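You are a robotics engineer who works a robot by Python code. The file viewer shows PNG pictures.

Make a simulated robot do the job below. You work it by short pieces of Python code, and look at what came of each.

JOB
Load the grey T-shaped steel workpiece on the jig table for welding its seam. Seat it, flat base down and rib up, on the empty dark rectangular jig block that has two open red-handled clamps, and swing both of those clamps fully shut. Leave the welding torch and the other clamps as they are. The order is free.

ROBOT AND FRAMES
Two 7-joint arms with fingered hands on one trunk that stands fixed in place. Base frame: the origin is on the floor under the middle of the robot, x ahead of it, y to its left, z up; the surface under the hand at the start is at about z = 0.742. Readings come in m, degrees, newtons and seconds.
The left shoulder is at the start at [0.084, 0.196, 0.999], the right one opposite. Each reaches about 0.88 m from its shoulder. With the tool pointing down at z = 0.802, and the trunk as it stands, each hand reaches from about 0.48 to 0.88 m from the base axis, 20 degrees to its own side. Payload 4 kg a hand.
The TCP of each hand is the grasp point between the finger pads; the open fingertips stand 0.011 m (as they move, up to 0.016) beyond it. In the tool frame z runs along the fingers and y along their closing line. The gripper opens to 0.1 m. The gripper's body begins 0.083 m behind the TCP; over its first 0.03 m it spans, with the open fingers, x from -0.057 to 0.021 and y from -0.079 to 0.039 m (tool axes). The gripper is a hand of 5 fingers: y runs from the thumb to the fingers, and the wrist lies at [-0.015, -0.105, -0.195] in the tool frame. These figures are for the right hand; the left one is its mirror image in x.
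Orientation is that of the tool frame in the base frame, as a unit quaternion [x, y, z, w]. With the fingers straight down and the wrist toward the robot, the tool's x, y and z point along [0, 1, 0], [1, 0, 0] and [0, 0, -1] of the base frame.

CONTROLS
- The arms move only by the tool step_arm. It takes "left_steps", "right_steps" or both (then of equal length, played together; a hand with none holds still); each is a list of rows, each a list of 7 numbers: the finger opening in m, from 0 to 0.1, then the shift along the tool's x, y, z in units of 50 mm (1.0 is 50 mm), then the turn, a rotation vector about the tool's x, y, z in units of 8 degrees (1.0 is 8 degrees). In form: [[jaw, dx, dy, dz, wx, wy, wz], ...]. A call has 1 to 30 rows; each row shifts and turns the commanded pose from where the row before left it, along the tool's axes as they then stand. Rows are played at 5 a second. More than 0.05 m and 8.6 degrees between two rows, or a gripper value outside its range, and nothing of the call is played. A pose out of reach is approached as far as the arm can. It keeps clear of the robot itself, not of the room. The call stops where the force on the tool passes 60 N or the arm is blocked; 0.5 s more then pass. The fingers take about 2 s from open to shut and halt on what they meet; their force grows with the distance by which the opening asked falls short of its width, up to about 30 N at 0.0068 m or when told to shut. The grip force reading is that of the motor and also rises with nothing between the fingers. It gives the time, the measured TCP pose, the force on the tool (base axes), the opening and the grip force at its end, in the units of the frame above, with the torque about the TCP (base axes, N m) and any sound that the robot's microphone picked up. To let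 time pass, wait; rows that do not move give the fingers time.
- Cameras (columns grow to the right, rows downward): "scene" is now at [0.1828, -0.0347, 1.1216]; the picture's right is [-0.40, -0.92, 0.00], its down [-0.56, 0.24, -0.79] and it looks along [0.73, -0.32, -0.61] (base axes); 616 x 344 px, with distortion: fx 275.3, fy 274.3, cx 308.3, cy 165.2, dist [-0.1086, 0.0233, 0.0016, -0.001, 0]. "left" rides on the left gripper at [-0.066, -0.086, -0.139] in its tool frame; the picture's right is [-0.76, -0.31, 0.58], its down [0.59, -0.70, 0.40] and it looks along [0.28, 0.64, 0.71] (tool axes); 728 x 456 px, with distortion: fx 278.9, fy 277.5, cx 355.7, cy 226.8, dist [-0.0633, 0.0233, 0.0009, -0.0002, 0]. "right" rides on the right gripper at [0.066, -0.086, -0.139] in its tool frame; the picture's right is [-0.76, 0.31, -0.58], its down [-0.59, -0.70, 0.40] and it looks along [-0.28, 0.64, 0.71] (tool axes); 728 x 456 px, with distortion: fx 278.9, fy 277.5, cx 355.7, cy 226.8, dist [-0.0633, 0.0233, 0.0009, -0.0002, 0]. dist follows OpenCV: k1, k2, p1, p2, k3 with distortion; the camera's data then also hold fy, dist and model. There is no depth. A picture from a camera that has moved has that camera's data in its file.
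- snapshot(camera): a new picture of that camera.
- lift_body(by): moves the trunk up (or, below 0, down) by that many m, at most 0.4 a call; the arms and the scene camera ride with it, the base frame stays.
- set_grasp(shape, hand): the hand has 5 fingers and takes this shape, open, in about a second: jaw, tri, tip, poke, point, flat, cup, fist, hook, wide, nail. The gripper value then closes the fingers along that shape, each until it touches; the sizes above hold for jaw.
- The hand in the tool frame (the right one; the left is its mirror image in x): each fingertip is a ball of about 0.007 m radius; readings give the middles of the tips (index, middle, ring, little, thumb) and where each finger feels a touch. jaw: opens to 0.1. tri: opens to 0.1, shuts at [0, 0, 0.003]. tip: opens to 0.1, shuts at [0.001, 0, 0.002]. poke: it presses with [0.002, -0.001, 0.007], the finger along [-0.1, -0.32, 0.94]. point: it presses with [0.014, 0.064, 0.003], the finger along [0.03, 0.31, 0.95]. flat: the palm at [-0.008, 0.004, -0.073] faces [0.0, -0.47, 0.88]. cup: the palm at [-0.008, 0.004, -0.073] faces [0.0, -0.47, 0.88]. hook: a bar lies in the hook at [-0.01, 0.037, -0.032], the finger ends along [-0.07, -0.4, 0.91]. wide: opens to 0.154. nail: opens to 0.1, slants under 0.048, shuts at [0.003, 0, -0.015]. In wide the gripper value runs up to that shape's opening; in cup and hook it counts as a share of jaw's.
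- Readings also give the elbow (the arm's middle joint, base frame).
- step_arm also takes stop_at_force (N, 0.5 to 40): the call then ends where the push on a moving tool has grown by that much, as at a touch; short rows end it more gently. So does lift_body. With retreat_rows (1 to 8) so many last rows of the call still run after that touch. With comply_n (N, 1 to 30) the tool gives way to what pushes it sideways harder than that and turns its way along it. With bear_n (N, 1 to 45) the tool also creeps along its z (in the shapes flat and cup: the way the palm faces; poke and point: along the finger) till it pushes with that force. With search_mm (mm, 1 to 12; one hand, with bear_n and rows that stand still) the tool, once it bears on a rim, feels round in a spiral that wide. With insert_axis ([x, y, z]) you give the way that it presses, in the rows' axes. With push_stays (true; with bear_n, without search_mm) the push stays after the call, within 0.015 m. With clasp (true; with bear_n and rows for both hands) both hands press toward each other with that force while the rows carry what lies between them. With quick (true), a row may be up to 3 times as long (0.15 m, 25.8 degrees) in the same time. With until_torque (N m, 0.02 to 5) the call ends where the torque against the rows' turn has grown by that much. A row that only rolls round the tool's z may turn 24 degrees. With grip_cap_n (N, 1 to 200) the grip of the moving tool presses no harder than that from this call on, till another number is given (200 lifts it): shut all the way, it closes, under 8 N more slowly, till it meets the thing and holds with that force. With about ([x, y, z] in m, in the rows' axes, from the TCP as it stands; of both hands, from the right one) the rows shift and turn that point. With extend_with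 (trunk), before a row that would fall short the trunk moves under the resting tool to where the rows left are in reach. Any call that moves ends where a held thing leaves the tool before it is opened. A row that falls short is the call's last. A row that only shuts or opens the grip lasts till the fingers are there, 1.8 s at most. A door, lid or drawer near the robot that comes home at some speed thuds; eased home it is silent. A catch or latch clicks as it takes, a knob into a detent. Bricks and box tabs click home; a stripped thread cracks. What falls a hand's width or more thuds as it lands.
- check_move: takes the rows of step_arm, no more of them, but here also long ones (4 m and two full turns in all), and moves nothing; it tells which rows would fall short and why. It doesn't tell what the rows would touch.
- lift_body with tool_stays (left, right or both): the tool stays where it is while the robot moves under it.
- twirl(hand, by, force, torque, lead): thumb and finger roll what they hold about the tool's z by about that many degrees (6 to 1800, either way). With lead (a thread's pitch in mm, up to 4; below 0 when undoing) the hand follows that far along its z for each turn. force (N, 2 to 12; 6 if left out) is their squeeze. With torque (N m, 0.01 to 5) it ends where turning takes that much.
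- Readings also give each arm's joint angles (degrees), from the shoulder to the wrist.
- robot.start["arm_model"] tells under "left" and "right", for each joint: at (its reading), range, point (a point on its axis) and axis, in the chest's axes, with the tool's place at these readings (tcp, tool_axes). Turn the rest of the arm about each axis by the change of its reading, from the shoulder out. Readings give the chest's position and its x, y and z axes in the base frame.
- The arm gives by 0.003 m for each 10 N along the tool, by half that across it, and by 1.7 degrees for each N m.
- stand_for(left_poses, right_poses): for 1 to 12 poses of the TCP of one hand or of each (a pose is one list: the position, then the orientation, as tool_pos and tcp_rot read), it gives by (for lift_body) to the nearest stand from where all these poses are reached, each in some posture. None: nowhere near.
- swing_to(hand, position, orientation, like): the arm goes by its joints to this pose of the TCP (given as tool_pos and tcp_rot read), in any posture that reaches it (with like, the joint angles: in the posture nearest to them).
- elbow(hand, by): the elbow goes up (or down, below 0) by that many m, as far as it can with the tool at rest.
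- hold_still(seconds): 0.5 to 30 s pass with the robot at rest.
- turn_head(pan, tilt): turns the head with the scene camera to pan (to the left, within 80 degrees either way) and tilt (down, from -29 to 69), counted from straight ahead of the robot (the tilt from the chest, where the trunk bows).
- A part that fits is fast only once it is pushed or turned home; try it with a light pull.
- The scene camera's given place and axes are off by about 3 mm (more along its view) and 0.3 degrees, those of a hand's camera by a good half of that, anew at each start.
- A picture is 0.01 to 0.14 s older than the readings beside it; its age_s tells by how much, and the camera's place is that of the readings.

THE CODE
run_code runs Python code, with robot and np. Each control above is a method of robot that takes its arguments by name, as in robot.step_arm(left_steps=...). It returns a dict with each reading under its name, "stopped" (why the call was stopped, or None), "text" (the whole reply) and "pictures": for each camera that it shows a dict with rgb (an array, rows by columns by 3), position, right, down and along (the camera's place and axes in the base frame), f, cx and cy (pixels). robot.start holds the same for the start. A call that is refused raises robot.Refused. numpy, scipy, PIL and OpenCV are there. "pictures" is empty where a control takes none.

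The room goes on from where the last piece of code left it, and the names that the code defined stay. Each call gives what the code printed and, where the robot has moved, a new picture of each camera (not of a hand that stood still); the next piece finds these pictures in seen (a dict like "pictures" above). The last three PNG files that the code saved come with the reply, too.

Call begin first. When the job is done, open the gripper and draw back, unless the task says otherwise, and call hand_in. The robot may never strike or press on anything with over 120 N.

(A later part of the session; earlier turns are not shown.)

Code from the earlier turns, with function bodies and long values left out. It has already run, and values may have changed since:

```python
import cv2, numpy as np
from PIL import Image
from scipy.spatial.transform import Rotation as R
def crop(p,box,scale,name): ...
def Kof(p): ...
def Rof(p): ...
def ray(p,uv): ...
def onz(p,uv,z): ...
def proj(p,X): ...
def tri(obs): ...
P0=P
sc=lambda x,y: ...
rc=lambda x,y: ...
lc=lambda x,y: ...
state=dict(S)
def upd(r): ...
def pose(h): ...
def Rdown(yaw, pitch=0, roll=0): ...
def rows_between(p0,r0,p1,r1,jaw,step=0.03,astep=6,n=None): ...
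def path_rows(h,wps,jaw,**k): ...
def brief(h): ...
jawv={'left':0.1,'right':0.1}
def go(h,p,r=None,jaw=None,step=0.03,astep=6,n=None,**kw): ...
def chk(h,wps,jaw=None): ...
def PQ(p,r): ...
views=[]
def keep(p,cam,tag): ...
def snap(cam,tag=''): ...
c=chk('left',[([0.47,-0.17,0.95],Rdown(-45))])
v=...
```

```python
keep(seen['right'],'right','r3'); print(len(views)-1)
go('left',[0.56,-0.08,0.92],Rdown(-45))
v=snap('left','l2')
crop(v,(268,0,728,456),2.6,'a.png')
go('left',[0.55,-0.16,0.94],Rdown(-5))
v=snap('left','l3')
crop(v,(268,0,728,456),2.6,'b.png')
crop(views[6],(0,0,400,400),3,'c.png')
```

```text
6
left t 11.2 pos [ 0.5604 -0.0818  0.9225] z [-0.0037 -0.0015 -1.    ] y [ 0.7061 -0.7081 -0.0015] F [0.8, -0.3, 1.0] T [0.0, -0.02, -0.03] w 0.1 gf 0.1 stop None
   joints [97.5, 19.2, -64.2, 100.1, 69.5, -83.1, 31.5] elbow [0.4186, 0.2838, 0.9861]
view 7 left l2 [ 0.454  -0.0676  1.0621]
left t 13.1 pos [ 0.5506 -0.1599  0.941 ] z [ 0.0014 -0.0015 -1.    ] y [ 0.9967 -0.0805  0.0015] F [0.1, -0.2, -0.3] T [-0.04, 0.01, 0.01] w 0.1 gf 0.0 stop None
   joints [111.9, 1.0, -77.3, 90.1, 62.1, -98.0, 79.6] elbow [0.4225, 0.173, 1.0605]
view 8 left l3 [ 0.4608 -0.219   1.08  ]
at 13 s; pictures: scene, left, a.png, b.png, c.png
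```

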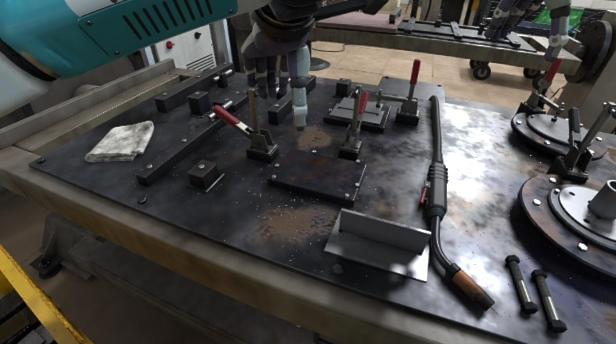

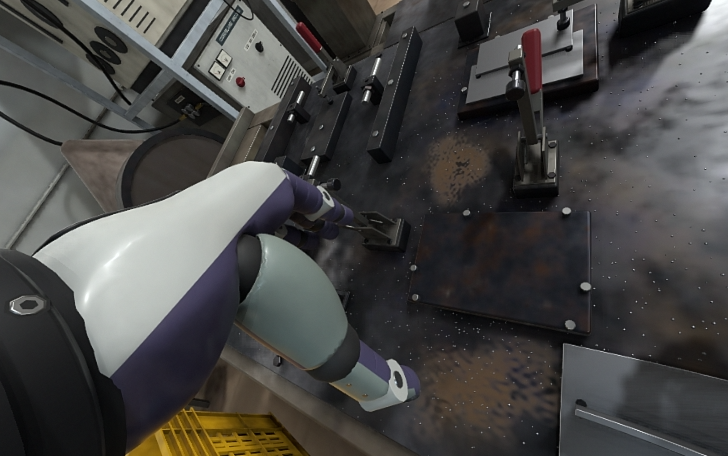

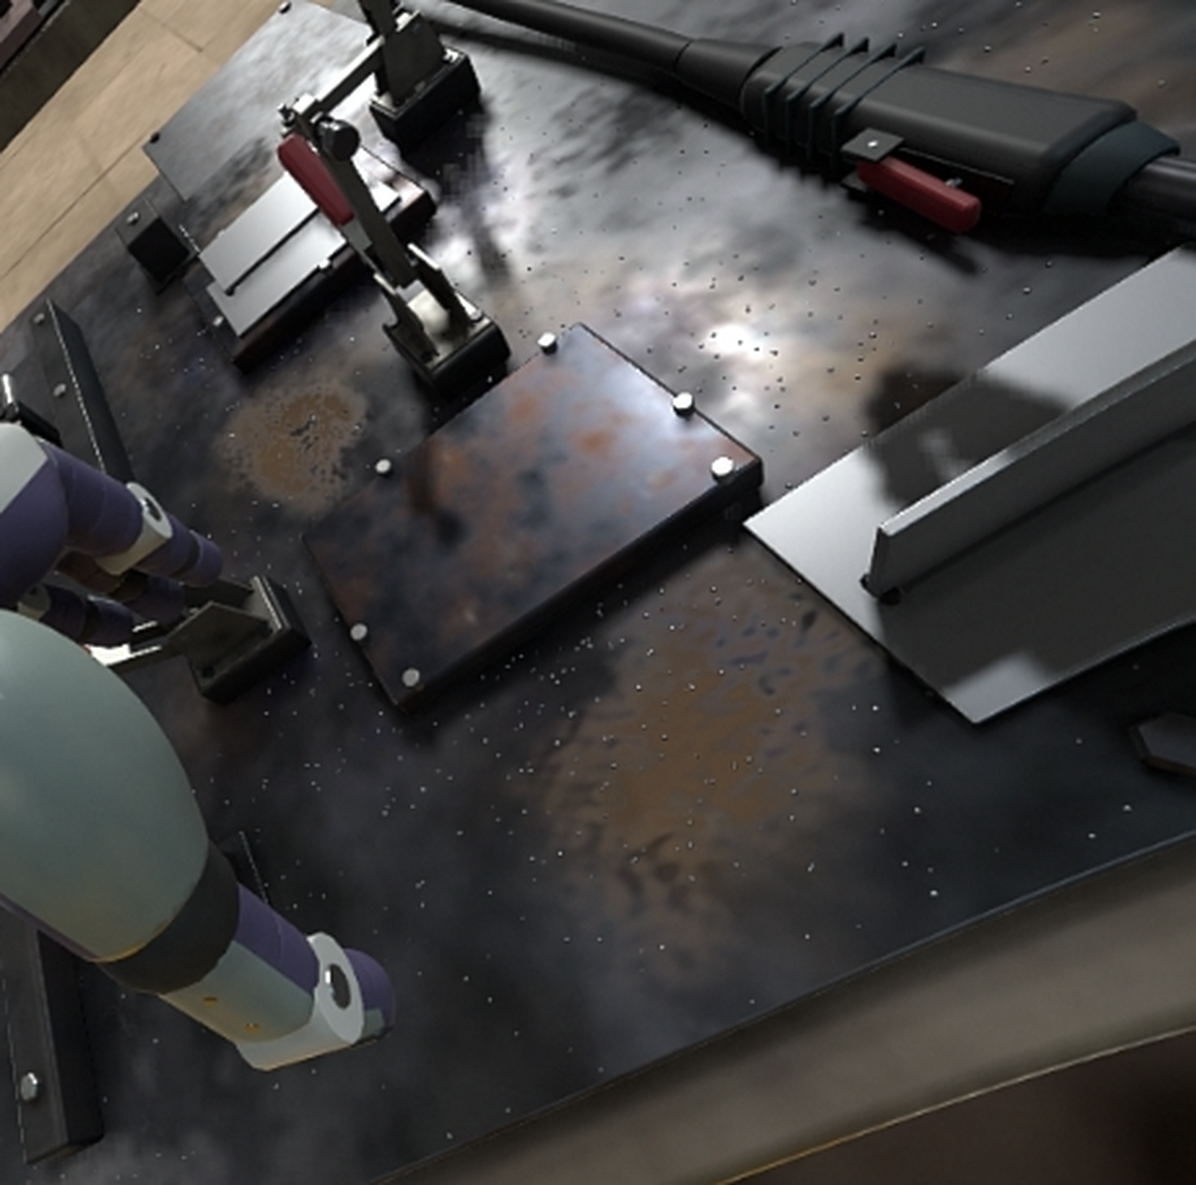

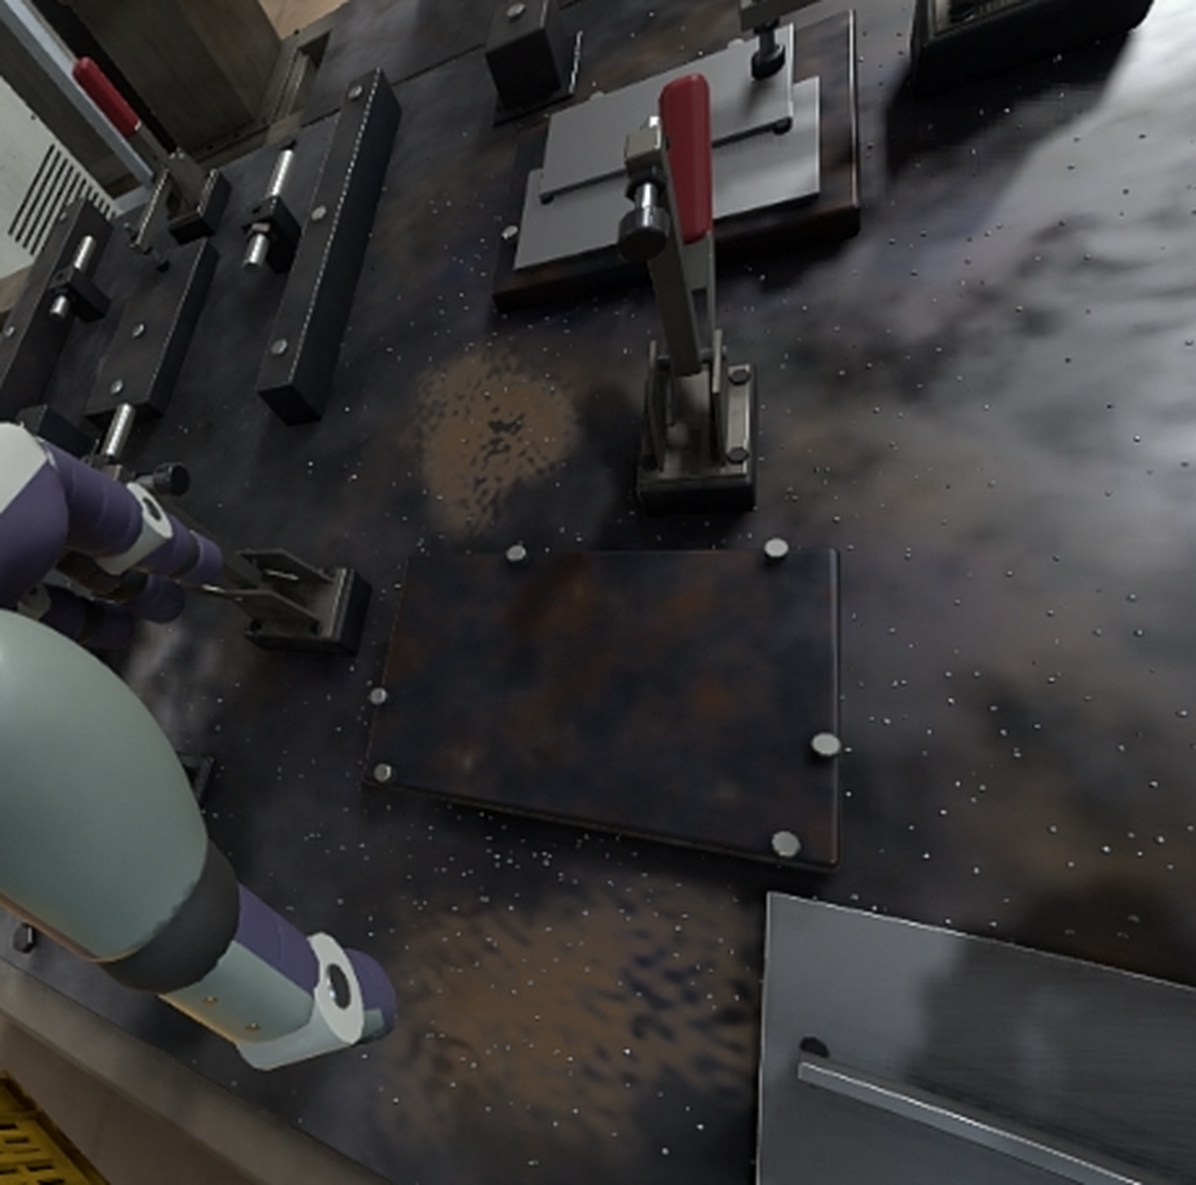

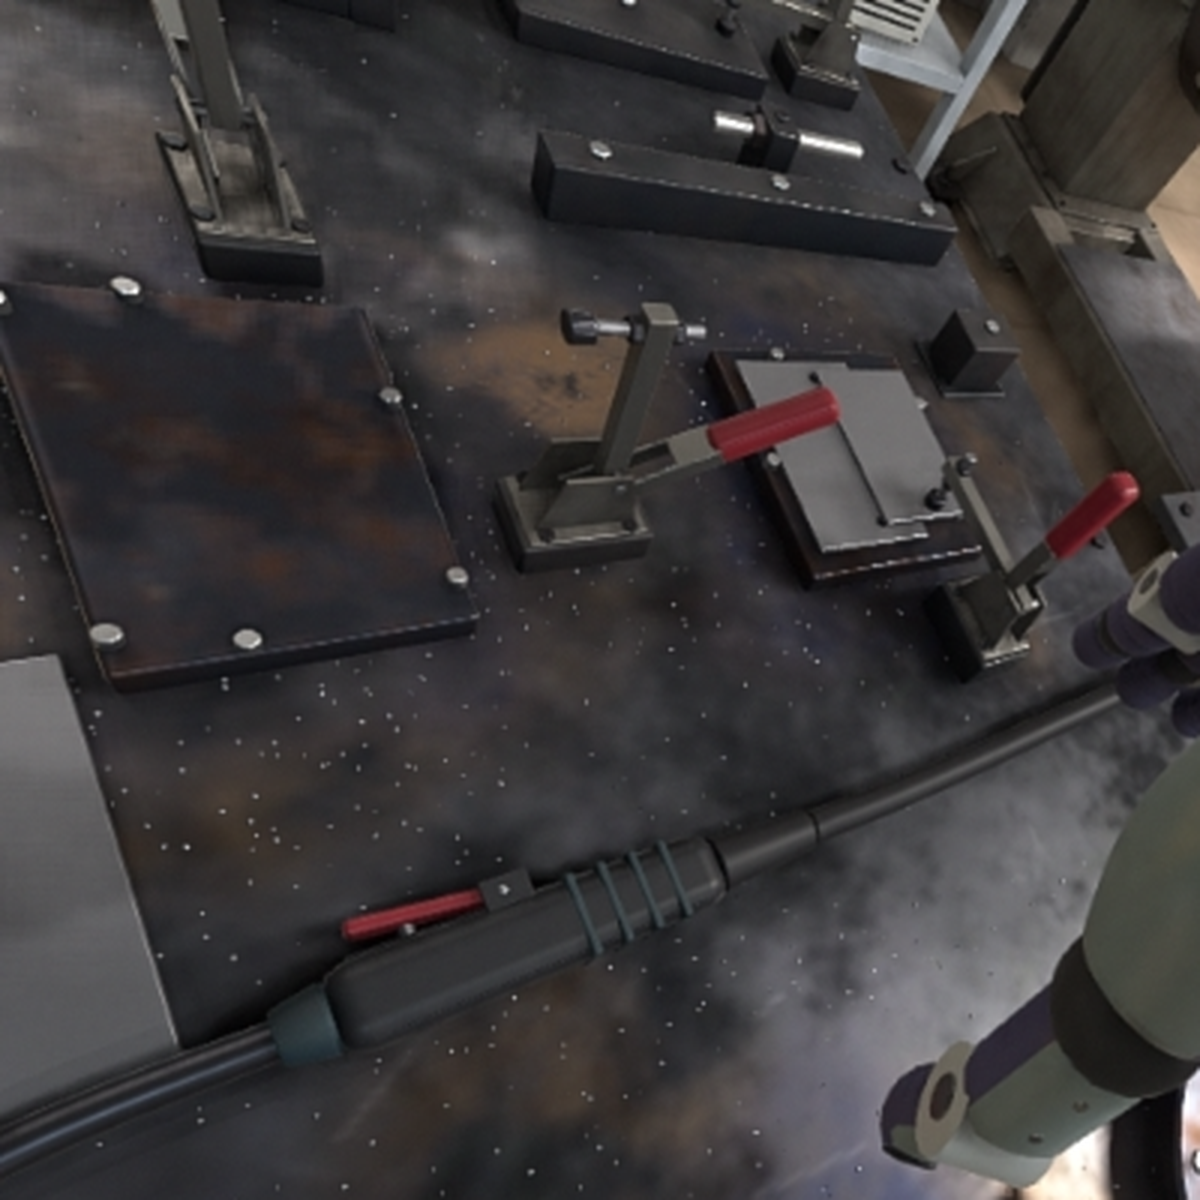

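```python
from scipy.optimize import least_squares
cm={0:(200,60,4),1:(0,0,3),2:(380,80,3.5),3:(0,0,2.6),4:(0,0,2.6),5:(268,0,2.6),6:(0,0,3),7:(268,0,2.6),8:(268,0,2.6)}
raw={
'pFL':{0:(297,465),1:(366,392),2:(702,666),4:(554,237),5:(225,820),7:(411,677),8:(382,772)},
'pL':{0:(309,420),1:(455,384),2:(673,559),4:(623,247),5:(192,773),6:(125,286),7:(359,632),8:(378,695)},
'pBL':{0:(458,365),1:(633,486),2:(918,357),3:(303,433),4:(757,356),5:(226,619),6:(390,395),7:(383,466),8:(516,553)},
'pBR':{0:(634,404),1:(668,653),3:(520,578),4:(775,500),5:(360,517),6:(457,574),7:(547,341),8:(776,547)},
'pR':{0:(628,497),1:(498,693),3:(428,738),4:(631,506),5:(450,594),6:(247,637),7:(683,401),8:(825,744)},
'pFR':{0:(588,540),1:(396,680),3:(327,806),4:(549,475),5:(469,661),6:(106,633),7:(722,466),8:(786,843)},
'wBL':{1:(353,693),3:(282,848),4:(505,485),5:(493,707),6:(57,655),7:(744,524),8:(768,893)},
'wFL':{0:(498,765),4:(218,447),5:(626,905),7:(976,722)},
'wFR':{0:(905,885),4:(120,883),5:(1050,684)},
'wBR':{5:(806,504),7:(1183,247)},
'ribL':{0:(567,600),1:(162,678),3:(140,1013),4:(374,420),5:(547,759),7:(883,529),8:(802,1068)},
'ribR':{0:(922,692),1:(175,1093),4:(331,799),5:(901,538)},
'hAtip':{0:(62,192),1:(538,28),2:(138,324)},
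'hAroot':{0:(150,255),1:(541,152),2:(302,360),4:(724,76)},
'armA':{0:(205,120),1:(581,62),2:(380,195)},
'hBtip':{0:(664,132),1:(1013,528),3:(725,238),4:(1090,436),5:(156,316),6:(833,402),7:(287,143),8:(686,82)},
'hBroot':{0:(645,210),1:(905,555),3:(652,325),4:(990,448),5:(205,383),6:(715,445),7:(345,218),8:(695,232)},
'armB':{0:(635,110),1:(895,448),3:(648,230),4:(1029,325),6:(659,312),8:(643,142)},
'b1':{1:(827,281),2:(423,62),4:(921,227),6:(600,149),8:(279,346)},
'b2':{1:(972,314),4:(1031,278),6:(780,182),8:(318,213)},
'b3':{1:(1094,345),4:(1124,322),6:(927,209),8:(355,92)},
'b4':{1:(229,114),2:(221,687),4:(489,17),5:(32,1012)},
'b5':{1:(1145,457),3:(718,73),6:(992,326),8:(516,10)},
'trig':{1:(675,952),3:(763,795),4:(760,774),5:(614,370),6:(504,889),7:(872,144)},
'hCtip':{3:(1015,213),5:(170,66),6:(1128,482)},
'hCroot':{3:(951,295),5:(224,150),6:(1058,550)},
}
obs={k:{i:np.array([cm[i][0]+x/cm[i][2]-.5,cm[i][1]+y/cm[i][2]-.5]) for i,(x,y) in d.items()} for k,d in raw.items()}
cams=['scene','left','right']
def corr(p,cam,c):
    q=dict(p);Rm=Rof(p);q['position']=np.array(p['position'])+Rm@c[:3];M=Rm@R.from_rotvec(c[3:]).as_matrix()
    q['right'],q['down'],q['along']=M.T;return q
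def BA(obs,pv=True):
    names=list(obs);X0=np.array([tri([(views[i],uv) for i,uv in obs[k].items()])[0] for k in names])
    vi=sorted({i for k in names for i in obs[k]})
    def unpack(x):
        C={c:x[6*j:6*j+6] for j,c in enumerate(cams)};E={i:x[18+6*j:24+6*j] for j,i in enumerate(vi)}
        return C,E,x[18+6*len(vi):].reshape(-1,3)
    def f(x):
        C,E,X=unpack(x);r=[]
        for i in vi:
            q=corr(views[i],None,C[views[i]['cam']]+E[i]);ids=[j for j,k in enumerate(names) if i in obs[k]]
            sg=np.array([1.2 if names[j][0] in 'ha' else 0.4 for j in ids])[:,None]
            r+=list(((proj(q,X[ids])-np.array([obs[names[j]][i] for j in ids]))/sg).ravel())
            r+=list(E[i][:3]/0.0004)+list(E[i][3:]/np.radians(0.08))
        for c in cams:
            s=1 if c=='scene' else .6
            r+=list(C[c][:3]/(0.003*s))+list(C[c][3:]/np.radians(0.3*s))
        return np.array(r)
    s=least_squares(f,np.r_[np.zeros(18+6*len(vi)),X0.ravel()],loss='soft_l1',x_scale=0.001)
    C,E,X=unpack(s.x);print('cost',s.cost,len(s.fun))
    for c in cams: print(c,C[c][:3]*1000,np.degrees(C[c][3:]))
    return C,E,dict(zip(names,X))
C,E,X=BA(obs)
for i in E: print(i,np.round(E[i][:3]*1000,1),np.round(np.degrees(E[i][3:]),2))
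def V(i): return corr(views[i],None,C[views[i]['cam']]+E.get(i,np.zeros(6)))
for k in X: print(k,X[k],{i:float(np.round(np.linalg.norm(proj(V(i),X[k])[0]-uv),1)) for i,uv in obs[k].items()})
```

```text
cost 46.377043235960414 352
scene [-0.9452 -2.0767  5.2969] [-0.1579  0.0424  0.1927]
left [-0.1227  0.1291  2.7836] [-0.0428 -0.0511 -0.1952]
right [ 0.7607  1.3855 -5.0321] [ 0.0669 -0.1528  0.0417]
0 [-0. -0.  0.] [-0.01  0.    0.01]
1 [-0.1 -0.   0. ] [ 0.01 -0.04  0.02]
2 [-0.  -0.3  0.1] [ 0.14 -0.02 -0.02]
3 [ 0.2 -0.1 -0. ] [0.03 0.04 0.04]
4 [-0.   0.1  0. ] [-0.02  0.   -0.05]
5 [-0.2 -0.3  0.1] [-0.   -0.06 -0.05]
6 [-0.1  0.  -0.1] [-0.02 -0.03  0.  ]
7 [ 0.2  0.4 -0.1] [-0.01  0.04  0.06]
8 [0.  0.3 0. ] [-0.1   0.02 -0.01]
pFL [ 0.5994 -0.1407  0.7718] {0: 0.1, 1: 0.4, 2: 0.1, 4: 0.4, 5: 0.5, 7: 0.2, 8: 0.3}
pL [ 0.632  -0.1581  0.7711] {0: 0.2, 1: 0.2, 2: 0.3, 4: 0.2, 5: 0.3, 6: 0.2, 7: 0.0, 8: 0.3}
pBL [ 0.646  -0.25    0.7715] {0: 0.2, 1: 0.3, 2: 0.2, 3: 0.0, 4: 0.1, 5: 0.2, 6: 0.2, 7: 0.1, 8: 0.2}
pBR [ 0.5761 -0.3203  0.7712] {0: 0.3, 1: 0.1, 3: 0.2, 4: 0.2, 5: 0.2, 6: 0.3, 7: 0.3, 8: 0.2}
pR [ 0.5121 -0.2781  0.7716] {0: 0.2, 1: 0.5, 3: 0.2, 4: 0.4, 5: 0.1, 6: 0.2, 7: 0.2, 8: 0.2}
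pFR [ 0.4943 -0.246   0.7712] {0: 0.2, 1: 0.0, 3: 0.1, 4: 0.2, 5: 0.2, 6: 0.1, 7: 0.1, 8: 0.2}
wBL [ 0.487  -0.2321  0.7493] {1: 0.3, 3: 0.2, 4: 0.3, 5: 0.4, 6: 0.3, 7: 0.3, 8: 0.4}
wFL [ 0.4171 -0.1628  0.7489] {0: 0.7, 4: 0.2, 5: 0.1, 7: 0.1}
wFR [ 0.3057 -0.2744  0.7487] {0: 0.4, 4: 0.1, 5: 0.3}
wBR [ 0.3762 -0.3415  0.7505] {5: 0.1, 7: 0.1}
ribL [ 0.4453 -0.2048  0.7983] {0: 0.5, 1: 0.4, 3: 0.8, 4: 0.5, 5: 1.3, 7: 0.9, 8: 0.5}
ribR [ 0.348  -0.302   0.7989] {0: 0.1, 1: 0.2, 4: 0.6, 5: 0.2}
hAtip [ 0.7879 -0.0686  0.8521] {0: 0.2, 1: 0.9, 2: 1.0}
hAroot [ 0.7482 -0.1073  0.8227] {0: 0.3, 1: 0.5, 2: 0.4, 4: 0.9}
armA [ 0.7145 -0.1412  0.91  ] {0: 0.5, 1: 0.1, 2: 0.2}
hBtip [ 0.7196 -0.4225  0.8526] {0: 0.3, 1: 0.1, 3: 1.5, 4: 0.8, 5: 0.8, 6: 0.4, 7: 0.1, 8: 0.3}
hBroot [ 0.6803 -0.385   0.8233] {0: 1.1, 1: 0.8, 3: 1.2, 4: 0.9, 5: 0.8, 6: 1.5, 7: 3.3, 8: 1.3}
armB [ 0.6476 -0.3491  0.9091] {0: 1.8, 1: 0.7, 3: 0.5, 4: 0.2, 6: 0.4, 8: 0.1}
b1 [ 0.8636 -0.2357  0.7911] {1: 0.2, 2: 0.1, 4: 0.3, 6: 0.3, 8: 0.1}
b2 [ 0.9498 -0.3197  0.7901] {1: 0.3, 4: 0.5, 6: 0.2, 8: 0.1}
b3 [ 1.0398 -0.4109  0.7903] {1: 0.2, 4: 0.2, 6: 0.0, 8: 0.1}
b4 [ 0.6734 -0.0112  0.7842] {1: 0.2, 2: 0.2, 4: 0.3, 5: 0.4}
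b5 [ 0.9471 -0.4947  0.7984] {1: 0.3, 3: 0.1, 6: 0.1, 8: 0.2}
trig [ 0.4573 -0.4053  0.7704] {1: 0.1, 3: 0.2, 4: 0.2, 5: 0.5, 6: 0.3, 7: 0.1}
hCtip [ 0.7174 -0.5687  0.921 ] {3: 0.8, 5: 1.1, 6: 0.3}
hCroot [ 0.717  -0.5707  0.8543] {3: 0.9, 5: 1.8, 6: 0.5}
at 13 s; pictures: none, as the robot has not moved
```

```python
U=np.array([1,1,0])/2**.5;W=np.array([1,-1,0])/2**.5;Z=np.array([0,0,1.])
def J(u,v,z): return u*U+v*W+z*Z
def toJ(p): p=np.array(p);return np.array([p@U,p@W,p[2]])
for k in X: print(k,toJ(X[k]))
def px(i,x,y): return np.array([cm[i][0]+x/cm[i][2]-.5,cm[i][1]+y/cm[i][2]-.5])
print('bolt',toJ(tri([(V(4),px(4,100,498)),(V(5),px(5,744,935))])[0]))
print('blk FR top',toJ(tri([(V(3),px(3,352,838)),(V(8),px(8,836,866)),(V(7),px(7,762,461)),(V(6),px(6,110,680))])[0]))
print('blk BR top',toJ(tri([(V(3),px(3,556,604)),(V(8),px(8,836,549)),(V(7),px(7,578,323)),(V(6),px(6,476,617))])[0]))
chk('left',[(J(0.101,0.4596,0.90),Rdown(-45)),(J(0.101,0.4596,0.772),Rdown(-45))])
go('left',J(0.101,0.4596,0.90),Rdown(-45),jaw=0.05)
go('left',J(0.101,0.4596,0.83),Rdown(-45),jaw=0.05,step=0.015)
print(toJ(pose('left')[0]),state['left_fingertips'])
```

```text
pFL [0.3244 0.5233 0.7718]
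pL [0.3351 0.5587 0.7711]
pBL [0.28   0.6335 0.7715]
pBR [0.1809 0.6338 0.7712]
pR [0.1654 0.5588 0.7716]
pFR [0.1756 0.5235 0.7712]
wBL [0.1802 0.5085 0.7493]
wFL [0.1798 0.4101 0.7489]
wFR [0.0221 0.4102 0.7487]
wBR [0.0246 0.5075 0.7505]
ribL [0.1701 0.4596 0.7983]
ribR [0.0325 0.4597 0.7989]
hAtip [0.5086 0.6056 0.8521]
hAroot [0.4532 0.605  0.8227]
armA [0.4054 0.6051 0.91  ]
hBtip [0.21   0.8076 0.8526]
hBroot [0.2088 0.7533 0.8233]
armB [0.2111 0.7048 0.9091]
b1 [0.444  0.7774 0.7911]
b2 [0.4455 0.8977 0.7901]
b3 [0.4447 1.0258 0.7903]
b4 [0.4682 0.4841 0.7842]
b5 [0.3199 1.0195 0.7984]
trig [0.0368 0.6099 0.7704]
hCtip [0.1052 0.9094 0.921 ]
hCroot [0.1034 0.9106 0.8543]
bolt [0.1507 0.3847 0.7519]
blk FR top [0.1621 0.52   0.762 ]
blk BR top [0.1625 0.6367 0.7635]
9 every row is in reach
left fingertips at the last pose, as now bent (base frame): [[0.431, -0.295, 0.771], [0.444, -0.285, 0.767], [0.457, -0.273, 0.771], [0.465, -0.26, 0.792], [0.355, -0.211, 0.768]]
left t 15.7 pos [ 0.3954 -0.2517  0.8996] z [ 0.0022  0.0052 -1.    ] y [ 0.7062 -0.7081 -0.0022] F [0.5, 0.2, -1.0] T [0.01, -0.05, 0.01] w 0.0507 gf 0.1 stop None
   joints [119.2, -4.1, -86.6, 105.3, 72.2, -73.2, 70.3] elbow [0.4096, 0.1422, 1.0987]
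left t 17.2 pos [ 0.3955 -0.2538  0.8291] z [-0.0037 -0.0015 -1.    ] y [ 0.7061 -0.7081 -0.0015] F [-1.3, 1.1, 0.3] T [-0.03, -0.02, 0.0] w 0.0507 gf 0.0 stop None
   joints [111.8, -4.8, -92.7, 107.2, 62.5, -70.8, 74.3] elbow [0.4182, 0.1379, 1.0532]
[0.1002 0.4591 0.8291] [[-0.0058, 0.032, 0.0044], [0.011, 0.0317, 0.0044], [0.0271, 0.033, 0.0009], [0.0421, 0.0337, -0.0133], [0.0, -0.033, 0.0032]]
at 17 s; pictures: scene, left
```

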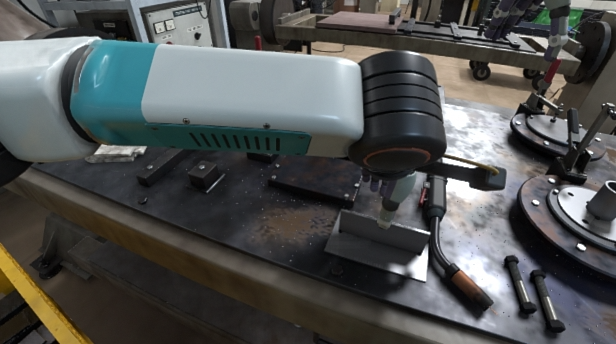

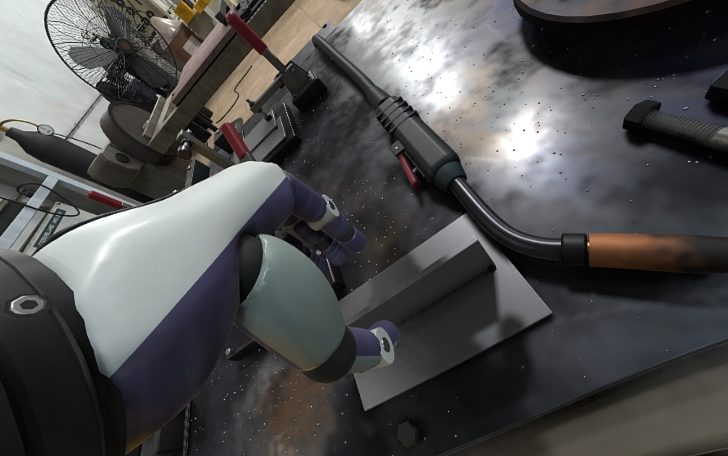

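```python
def CV(p,cam): return corr(p,None,C[cam])
def overlay(p,cam,polys,box,scale,name):
    q=CV(p,cam)
    im=np.array(Image.fromarray(p['rgb']).crop(box).resize((int((box[2]-box[0])*scale),int((box[3]-box[1])*scale)),Image.LANCZOS))
    for poly in polys:
        uv=(proj(q,poly)+.5-np.array(box[:2]))*scale
        for a in uv: cv2.circle(im,(int(round(a[0])),int(round(a[1]))),3,(0,255,0),1)
    Image.fromarray(im).save(name)
def wp(u,v,z): # base-top centre
    return [J(u+a*.0787,v+b*.049,z) for a,b in((1,1),(1,-1),(-1,-1),(-1,1))]+[J(u+a*.069,v,z+.0497) for a in(1,-1)]
go('left',J(0.101,0.4596,0.770),Rdown(-45),jaw=0.05,step=0.01,stop_at_force=5)
print(toJ(pose('left')[0]),state['left_fingertips'])
v=snap('left','pregrasp')
overlay(v,'left',[wp(.1012,.4593,.749)],(268,100,728,456),2.6,'a.png')
```

```text
left t 20.1 pos [ 0.3962 -0.2534  0.7703] z [ 0.0063  0.0004 -1.    ] y [ 0.7061 -0.7081  0.0041] F [0.4, 0.0, 0.3] T [-0.02, 0.01, 0.03] w 0.0507 gf 0.0 stop None
   joints [99.2, -5.0, -93.4, 106.8, 50.8, -74.7, 72.2] elbow [0.4239, 0.1331, 0.9787]
[0.101  0.4593 0.7703] [[-0.0058, 0.032, 0.0044], [0.011, 0.0317, 0.0044], [0.0271, 0.033, 0.0009], [0.0421, 0.0337, -0.0133], [0.0, -0.033, 0.0032]]
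view 9 left pregrasp [ 0.2907 -0.2389  0.9081]
at 20 s; pictures: scene, left, a.png
```

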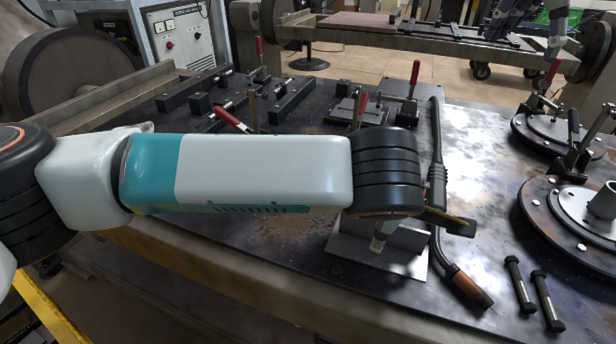

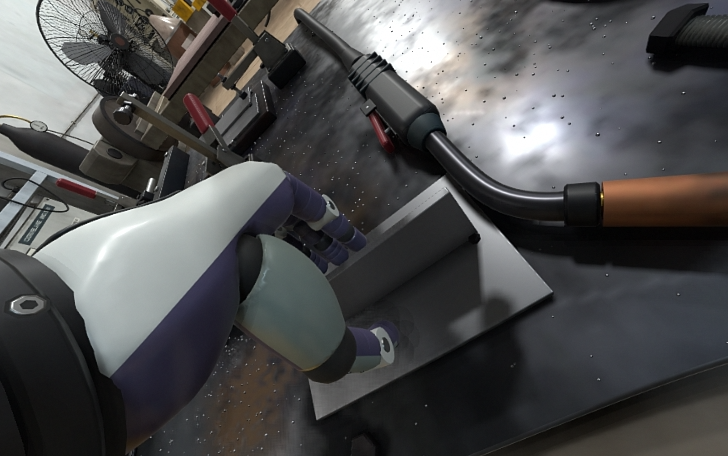

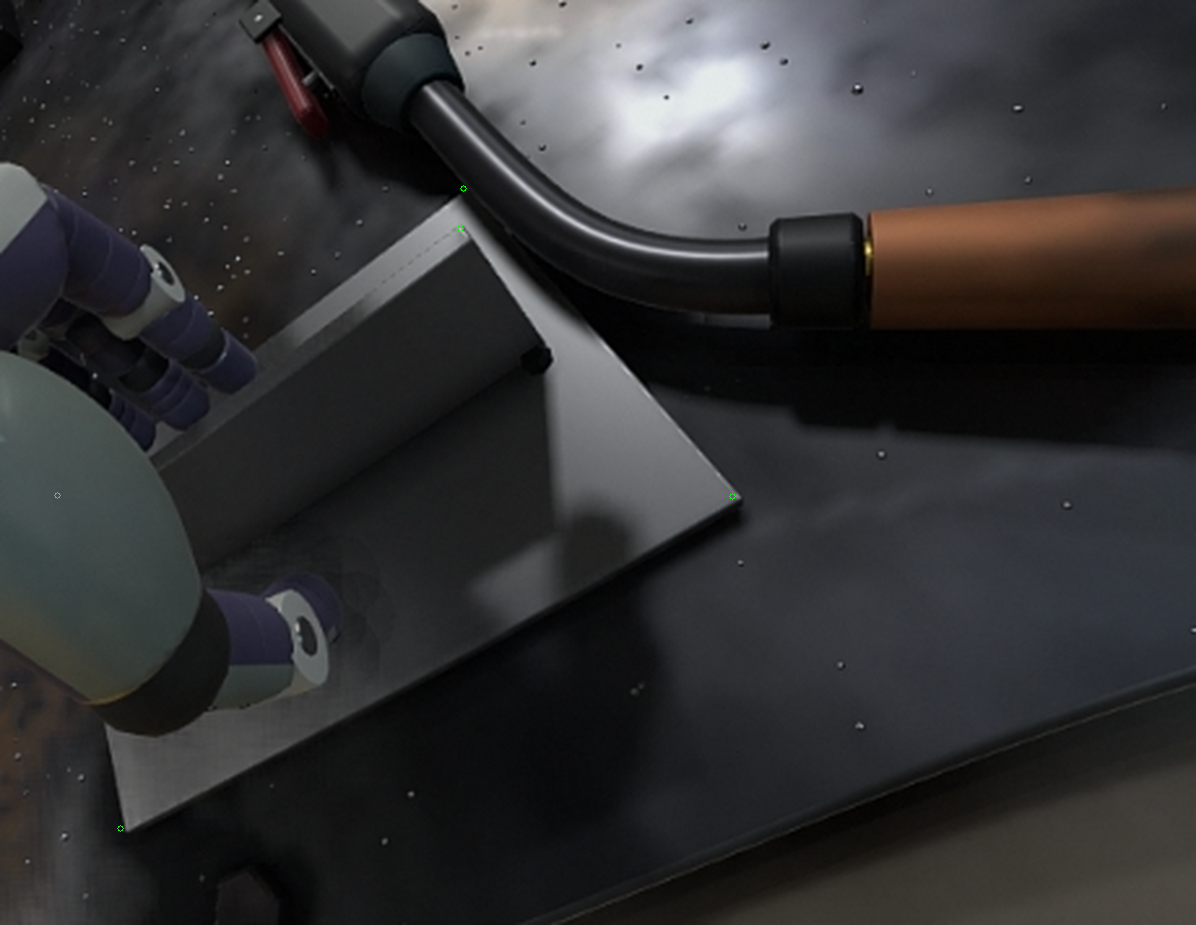

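```python
def grip(h,w,n=1,**kw):
    jawv[h]=w
    r=upd(robot.step_arm(**{h+'_steps':[[w,0,0,0,0,0,0]]*n},**kw));brief(h);return r
grip('left',0.02)
r=grip('left',0.0,n=4)
print(r['text'])
v=snap('left','grasp')
overlay(v,'left',[wp(.1012,.4593,.749)],(268,100,728,456),2.6,'a.png')
```

```text
left t 21.7 pos [ 0.3963 -0.2543  0.77  ] z [ 0.0074  0.003  -1.    ] y [ 0.703  -0.7112  0.003 ] F [-0.3, -0.5, -0.3] T [0.01, 0.02, 0.01] w 0.0185 gf 0.0 stop None
   joints [99.2, -4.9, -93.4, 106.7, 50.8, -74.7, 72.1] elbow [0.4239, 0.1368, 0.9786]
left t 24.8 pos [ 0.3984 -0.2546  0.7711] z [ 0.0037  0.0015 -1.    ] y [ 0.7017 -0.7125  0.0015] F [-0.4, 1.9, 1.0] T [0.01, 0.0, -0.13] w 0.0 gf 30.4 stop None
   joints [99.1, -5.0, -93.4, 106.4, 51.0, -74.4, 71.7] elbow [0.4239, 0.1368, 0.9786]
time_s: 24.8
left_tool_pos: [0.3984, -0.2546, 0.7711]
left_tcp_rot: [0.925, 0.379, 0.002, 0.0]
left_wrist_force: [-0.4, 1.9, 1.0]
left_mean force: [0.58, 0.31, 0.21]
left_wrist_torque: [0.01, 0.0, -0.13]
left_grip_width: 0.0
left_grasp_force: 30.4
left_shape: jaw
left_fingertips: [[-0.0062, 0.0047, 0.0016], [0.0104, 0.0054, 0.0044], [0.0273, 0.0036, 0.0014], [0.0422, 0.003, -0.0127], [-0.0011, -0.008, 0.0013]]
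left_touch: [[-0.0064, 0.0014, 0.002], [0.0092, 0.0, 0.0037], [0.0267, -0.0009, 0.0012], [0.0418, -0.0031, -0.0127], [-0.0011, -0.0035, 0.0017]]
left_joint angles: [99.1, -5.0, -93.4, 106.4, 51.0, -74.4, 71.7]
left_elbow: [0.4239, 0.1368, 0.9786]
right_tool_pos: [0.4462, -0.5022, 1.0339]
right_tcp_rot: [0.766, 0.643, -0.004, 0.002]
right_wrist_force: [-0.3, 0.5, 0.3]
right_mean force: [-0.09, -0.17, -0.14]
right_wrist_torque: [-0.02, 0.02, 0.02]
right_grip_width: 0.0999
right_grasp_force: 0.1
right_shape: jaw
right_fingertips: [[0.0063, 0.055, 0.0002], [-0.0107, 0.057, 0.0045], [-0.0277, 0.057, 0.0002], [-0.0437, 0.0531, -0.0207], [-0.0002, -0.0579, 0.0031]]
right_joint angles: [42.7, 117.3, -12.9, 103.6, 107.1, -67.4, 17.3]
right_elbow: [0.0348, -0.5034, 1.1438]
left joints allow a turn about the tool's z of: [130.0, -60.0]
trunk travel left (down, up): [-0.2, 0.547]
chest position: [0.0664, 0.0, 1.0032]
chest axes: [[0.9767, 0.0004, -0.2146], [-0.0004, 1.0, 0.0001], [0.2146, 0.0, 0.9767]]
head pan, tilt: [-23.5, 37.4]
view 10 left grasp [ 0.2917 -0.2408  0.908 ]
at 25 s; pictures: scene, left, a.png
```

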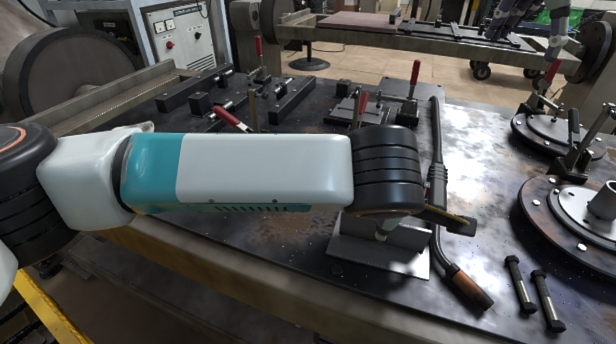

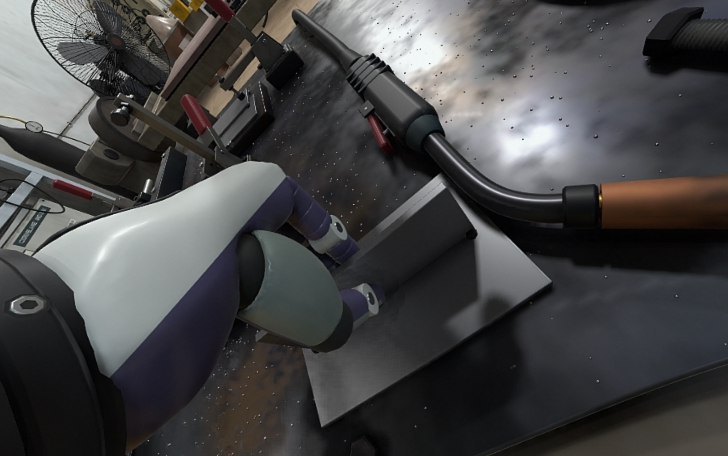

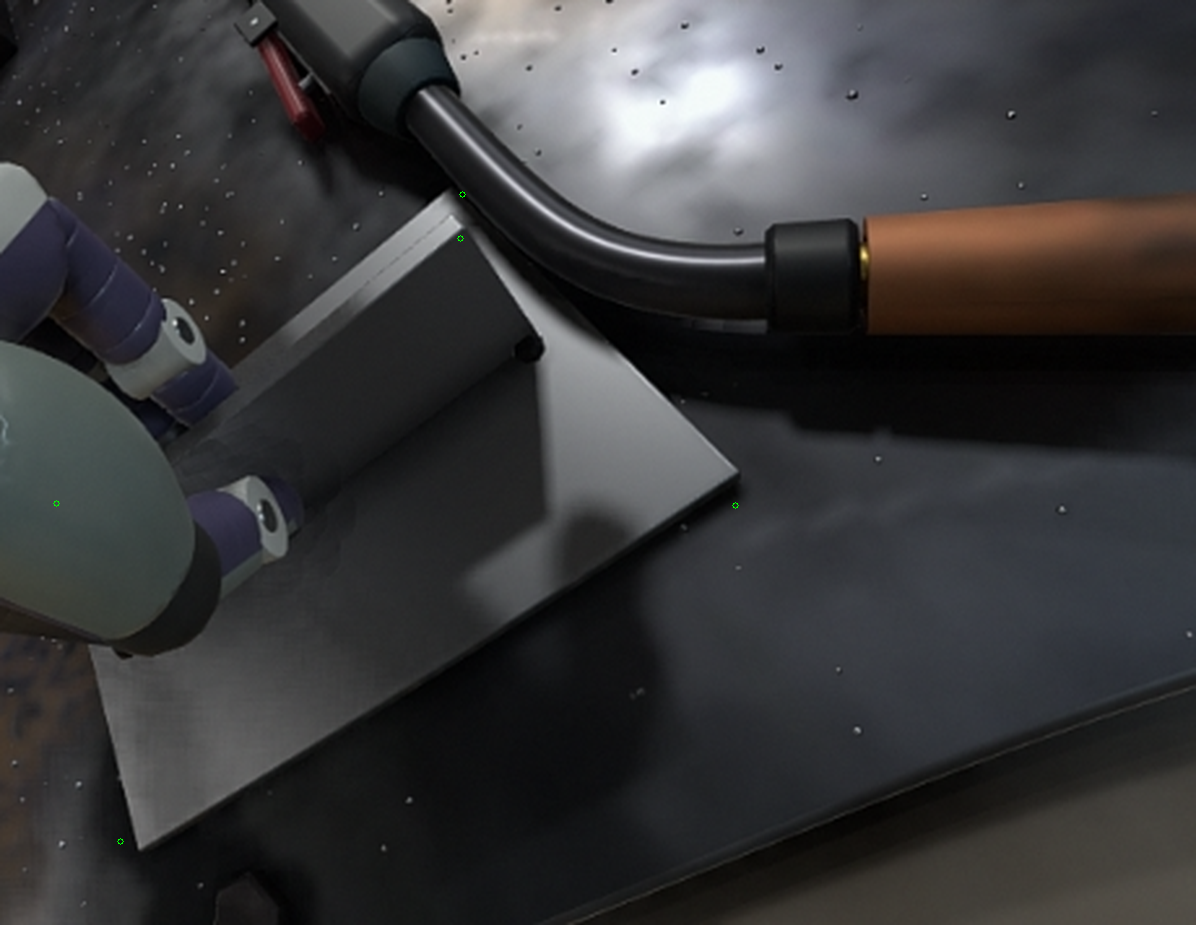

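```python
p,r=pose('left')
go('left',p+0.025*U+0.0005*Z,r,step=0.004,stop_at_force=15)
print(toJ(pose('left')[0]),state['left_touch'])
v=snap('left','slid')
crop(v,(268,100,728,456),2.6,'a.png')
```

```text
left t 26.6 pos [ 0.4176 -0.2368  0.7716] z [ 0.0037  0.0015 -1.    ] y [ 0.7043 -0.7099  0.0015] F [-0.4, -0.3, -0.7] T [-0.05, 0.01, -0.02] w 0.0 gf 30.0 stop None
   joints [99.0, -1.3, -93.1, 107.4, 51.3, -73.1, 69.5] elbow [0.4262, 0.1576, 0.9786]
[0.1278 0.4627 0.7716] [[-0.007, 0.0016, 0.002], [0.0093, 0.0009, 0.0048], [0.0261, -0.0024, -0.0001], None, [-0.0018, -0.0027, 0.0019]]
view 11 left slid [ 0.3084 -0.2235  0.9086]
at 27 s; pictures: scene, left, a.png
```

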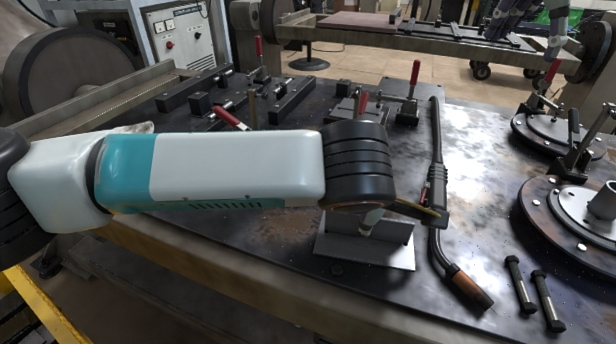

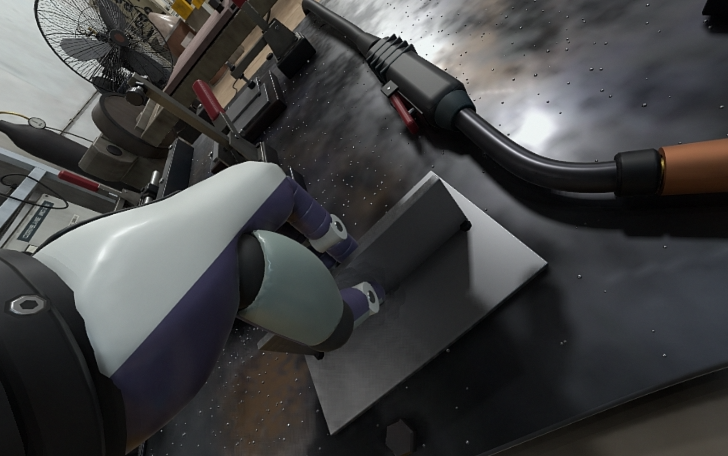

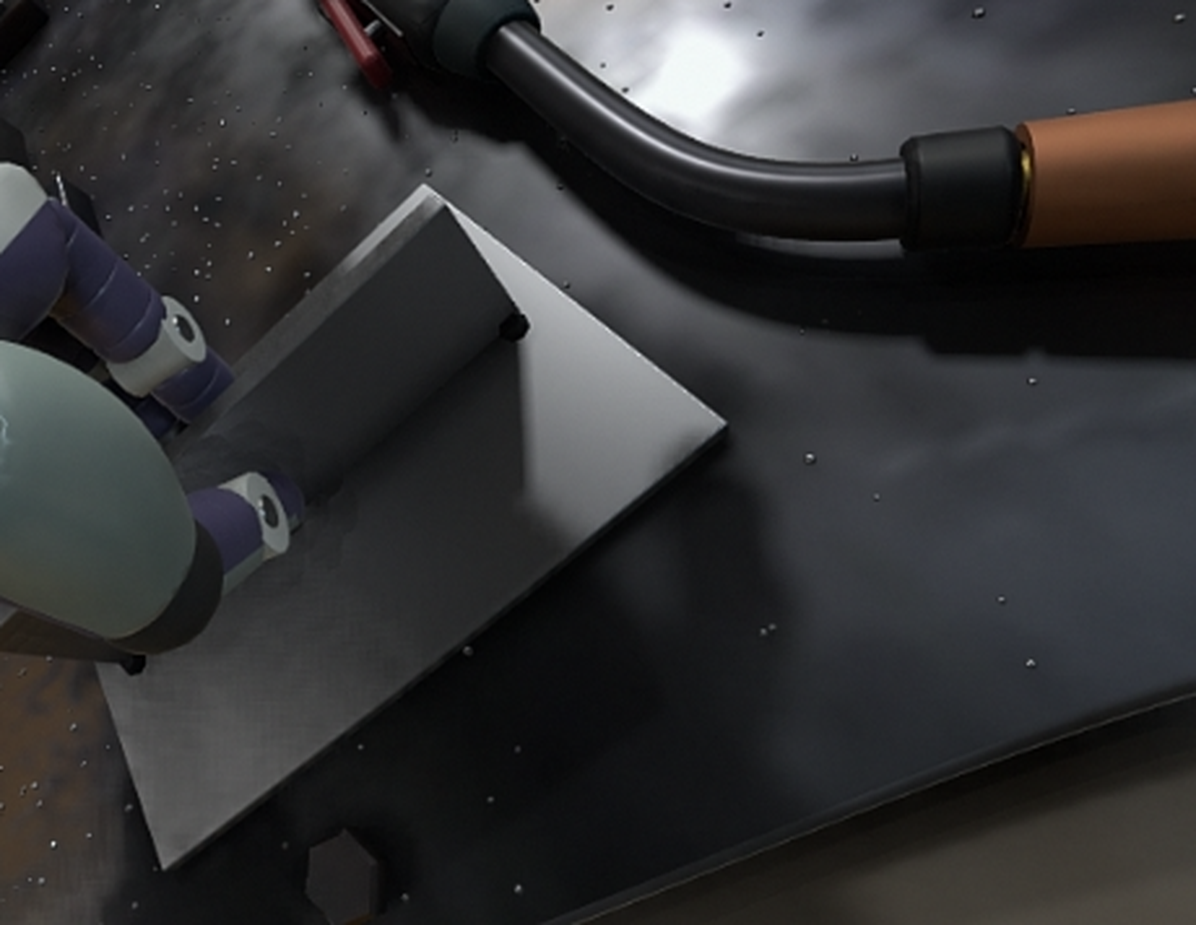

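```python
p,r=pose('left')
go('left',p+0.015*Z,r,step=0.003)
r_=upd(robot.hold_still(seconds=1.0))
print(toJ(pose('left')[0]),state['left_touch'],state['left_fingertips'],state['left_mean force'],state['left_wrist_torque'])
v=snap('left','lift')
crop(v,(268,100,728,456),2.6,'a.png')
```

```text
left t 28.9 pos [ 0.4149 -0.2355  0.7865] z [ 0.0055  0.0023 -1.    ] y [ 0.7048 -0.7094  0.0023] F [-0.2, 0.3, -8.5] T [0.01, -0.04, -0.01] w 0.0 gf 30.6 stop None
   joints [100.2, -1.3, -91.4, 108.0, 53.0, -74.5, 69.1] elbow [0.4273, 0.1574, 0.9847]
[0.1282 0.4594 0.7862] [[-0.0068, 0.0029, 0.0015], [0.0128, -0.0002, 0.0035], [0.0275, -0.003, -0.0005], None, [0.0005, -0.0032, 0.0027]] [[-0.0073, 0.0069, 0.0019], [0.0143, 0.0036, 0.0028], [0.0272, 0.003, -0.0005], [0.0418, 0.0008, -0.0126], [-0.002, -0.008, 0.0018]] [0.15, -0.21, -8.74] [0.02, -0.03, -0.03]
view 12 left lift [ 0.3078 -0.2205  0.9241]
at 30 s; pictures: scene, left, a.png
```

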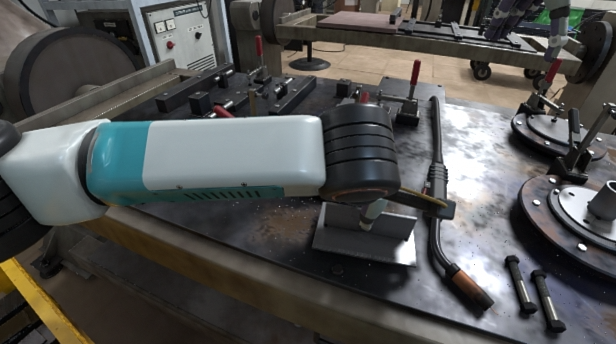

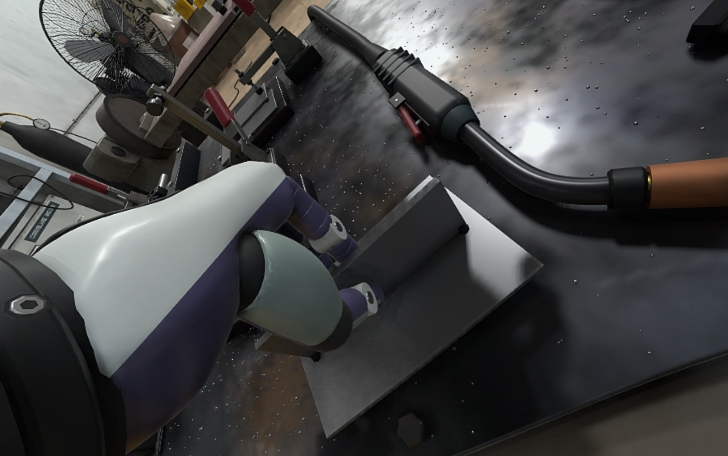

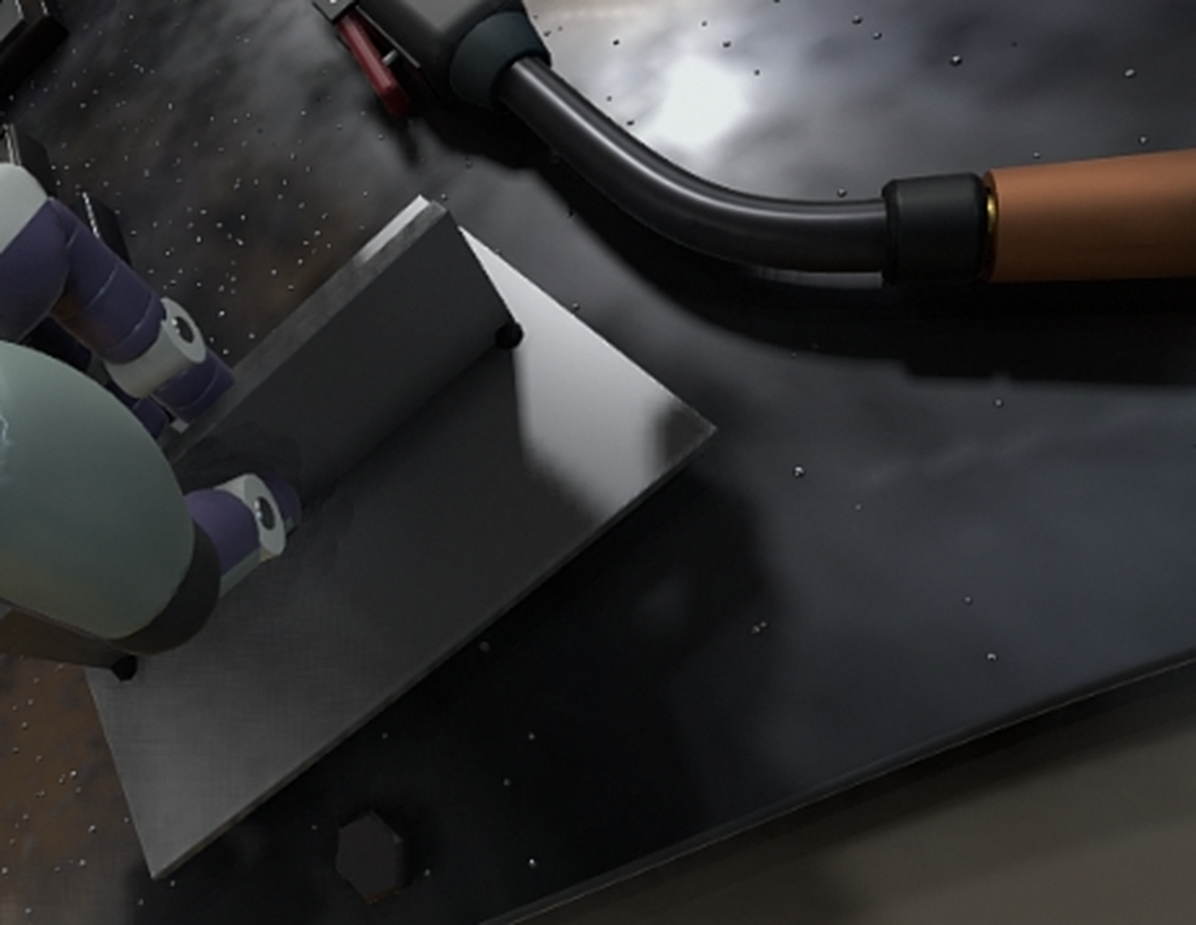

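```python
p,r=pose('left')
go('left',p+0.05*Z,r,step=0.008)
v=snap('left','lift2')
crop(v,(268,100,728,456),2.6,'a.png')
print(state['left_touch'])
chk('left',[(J(0.2503,0.5786,0.835),Rdown(-55)),(J(0.2503,0.5786,0.79),Rdown(-55))])
```

```text
left t 31.6 pos [ 0.4153 -0.2354  0.8351] z [ 0.0055  0.0023 -1.    ] y [ 0.7048 -0.7094  0.0023] F [0.3, 0.0, -8.7] T [0.03, 0.02, 0.01] w 0.0 gf 30.0 stop None
   joints [103.9, -1.4, -86.0, 107.8, 58.8, -77.7, 66.9] elbow [0.4255, 0.157, 1.0107]
view 13 left lift2 [ 0.3083 -0.2242  0.9739]
[[-0.0068, 0.0032, 0.0019], [0.0121, -0.0002, 0.0026], [0.0274, -0.0036, 0.0003], None, [-0.0006, -0.0044, 0.002]]
5 every row is in reach
left fingertips at the last pose, as now bent (base frame): [[0.584, -0.241, 0.789], [0.599, -0.228, 0.788], [0.611, -0.219, 0.791], [0.621, -0.209, 0.804], [0.581, -0.226, 0.789]]
at 32 s; pictures: scene, left, a.png
```

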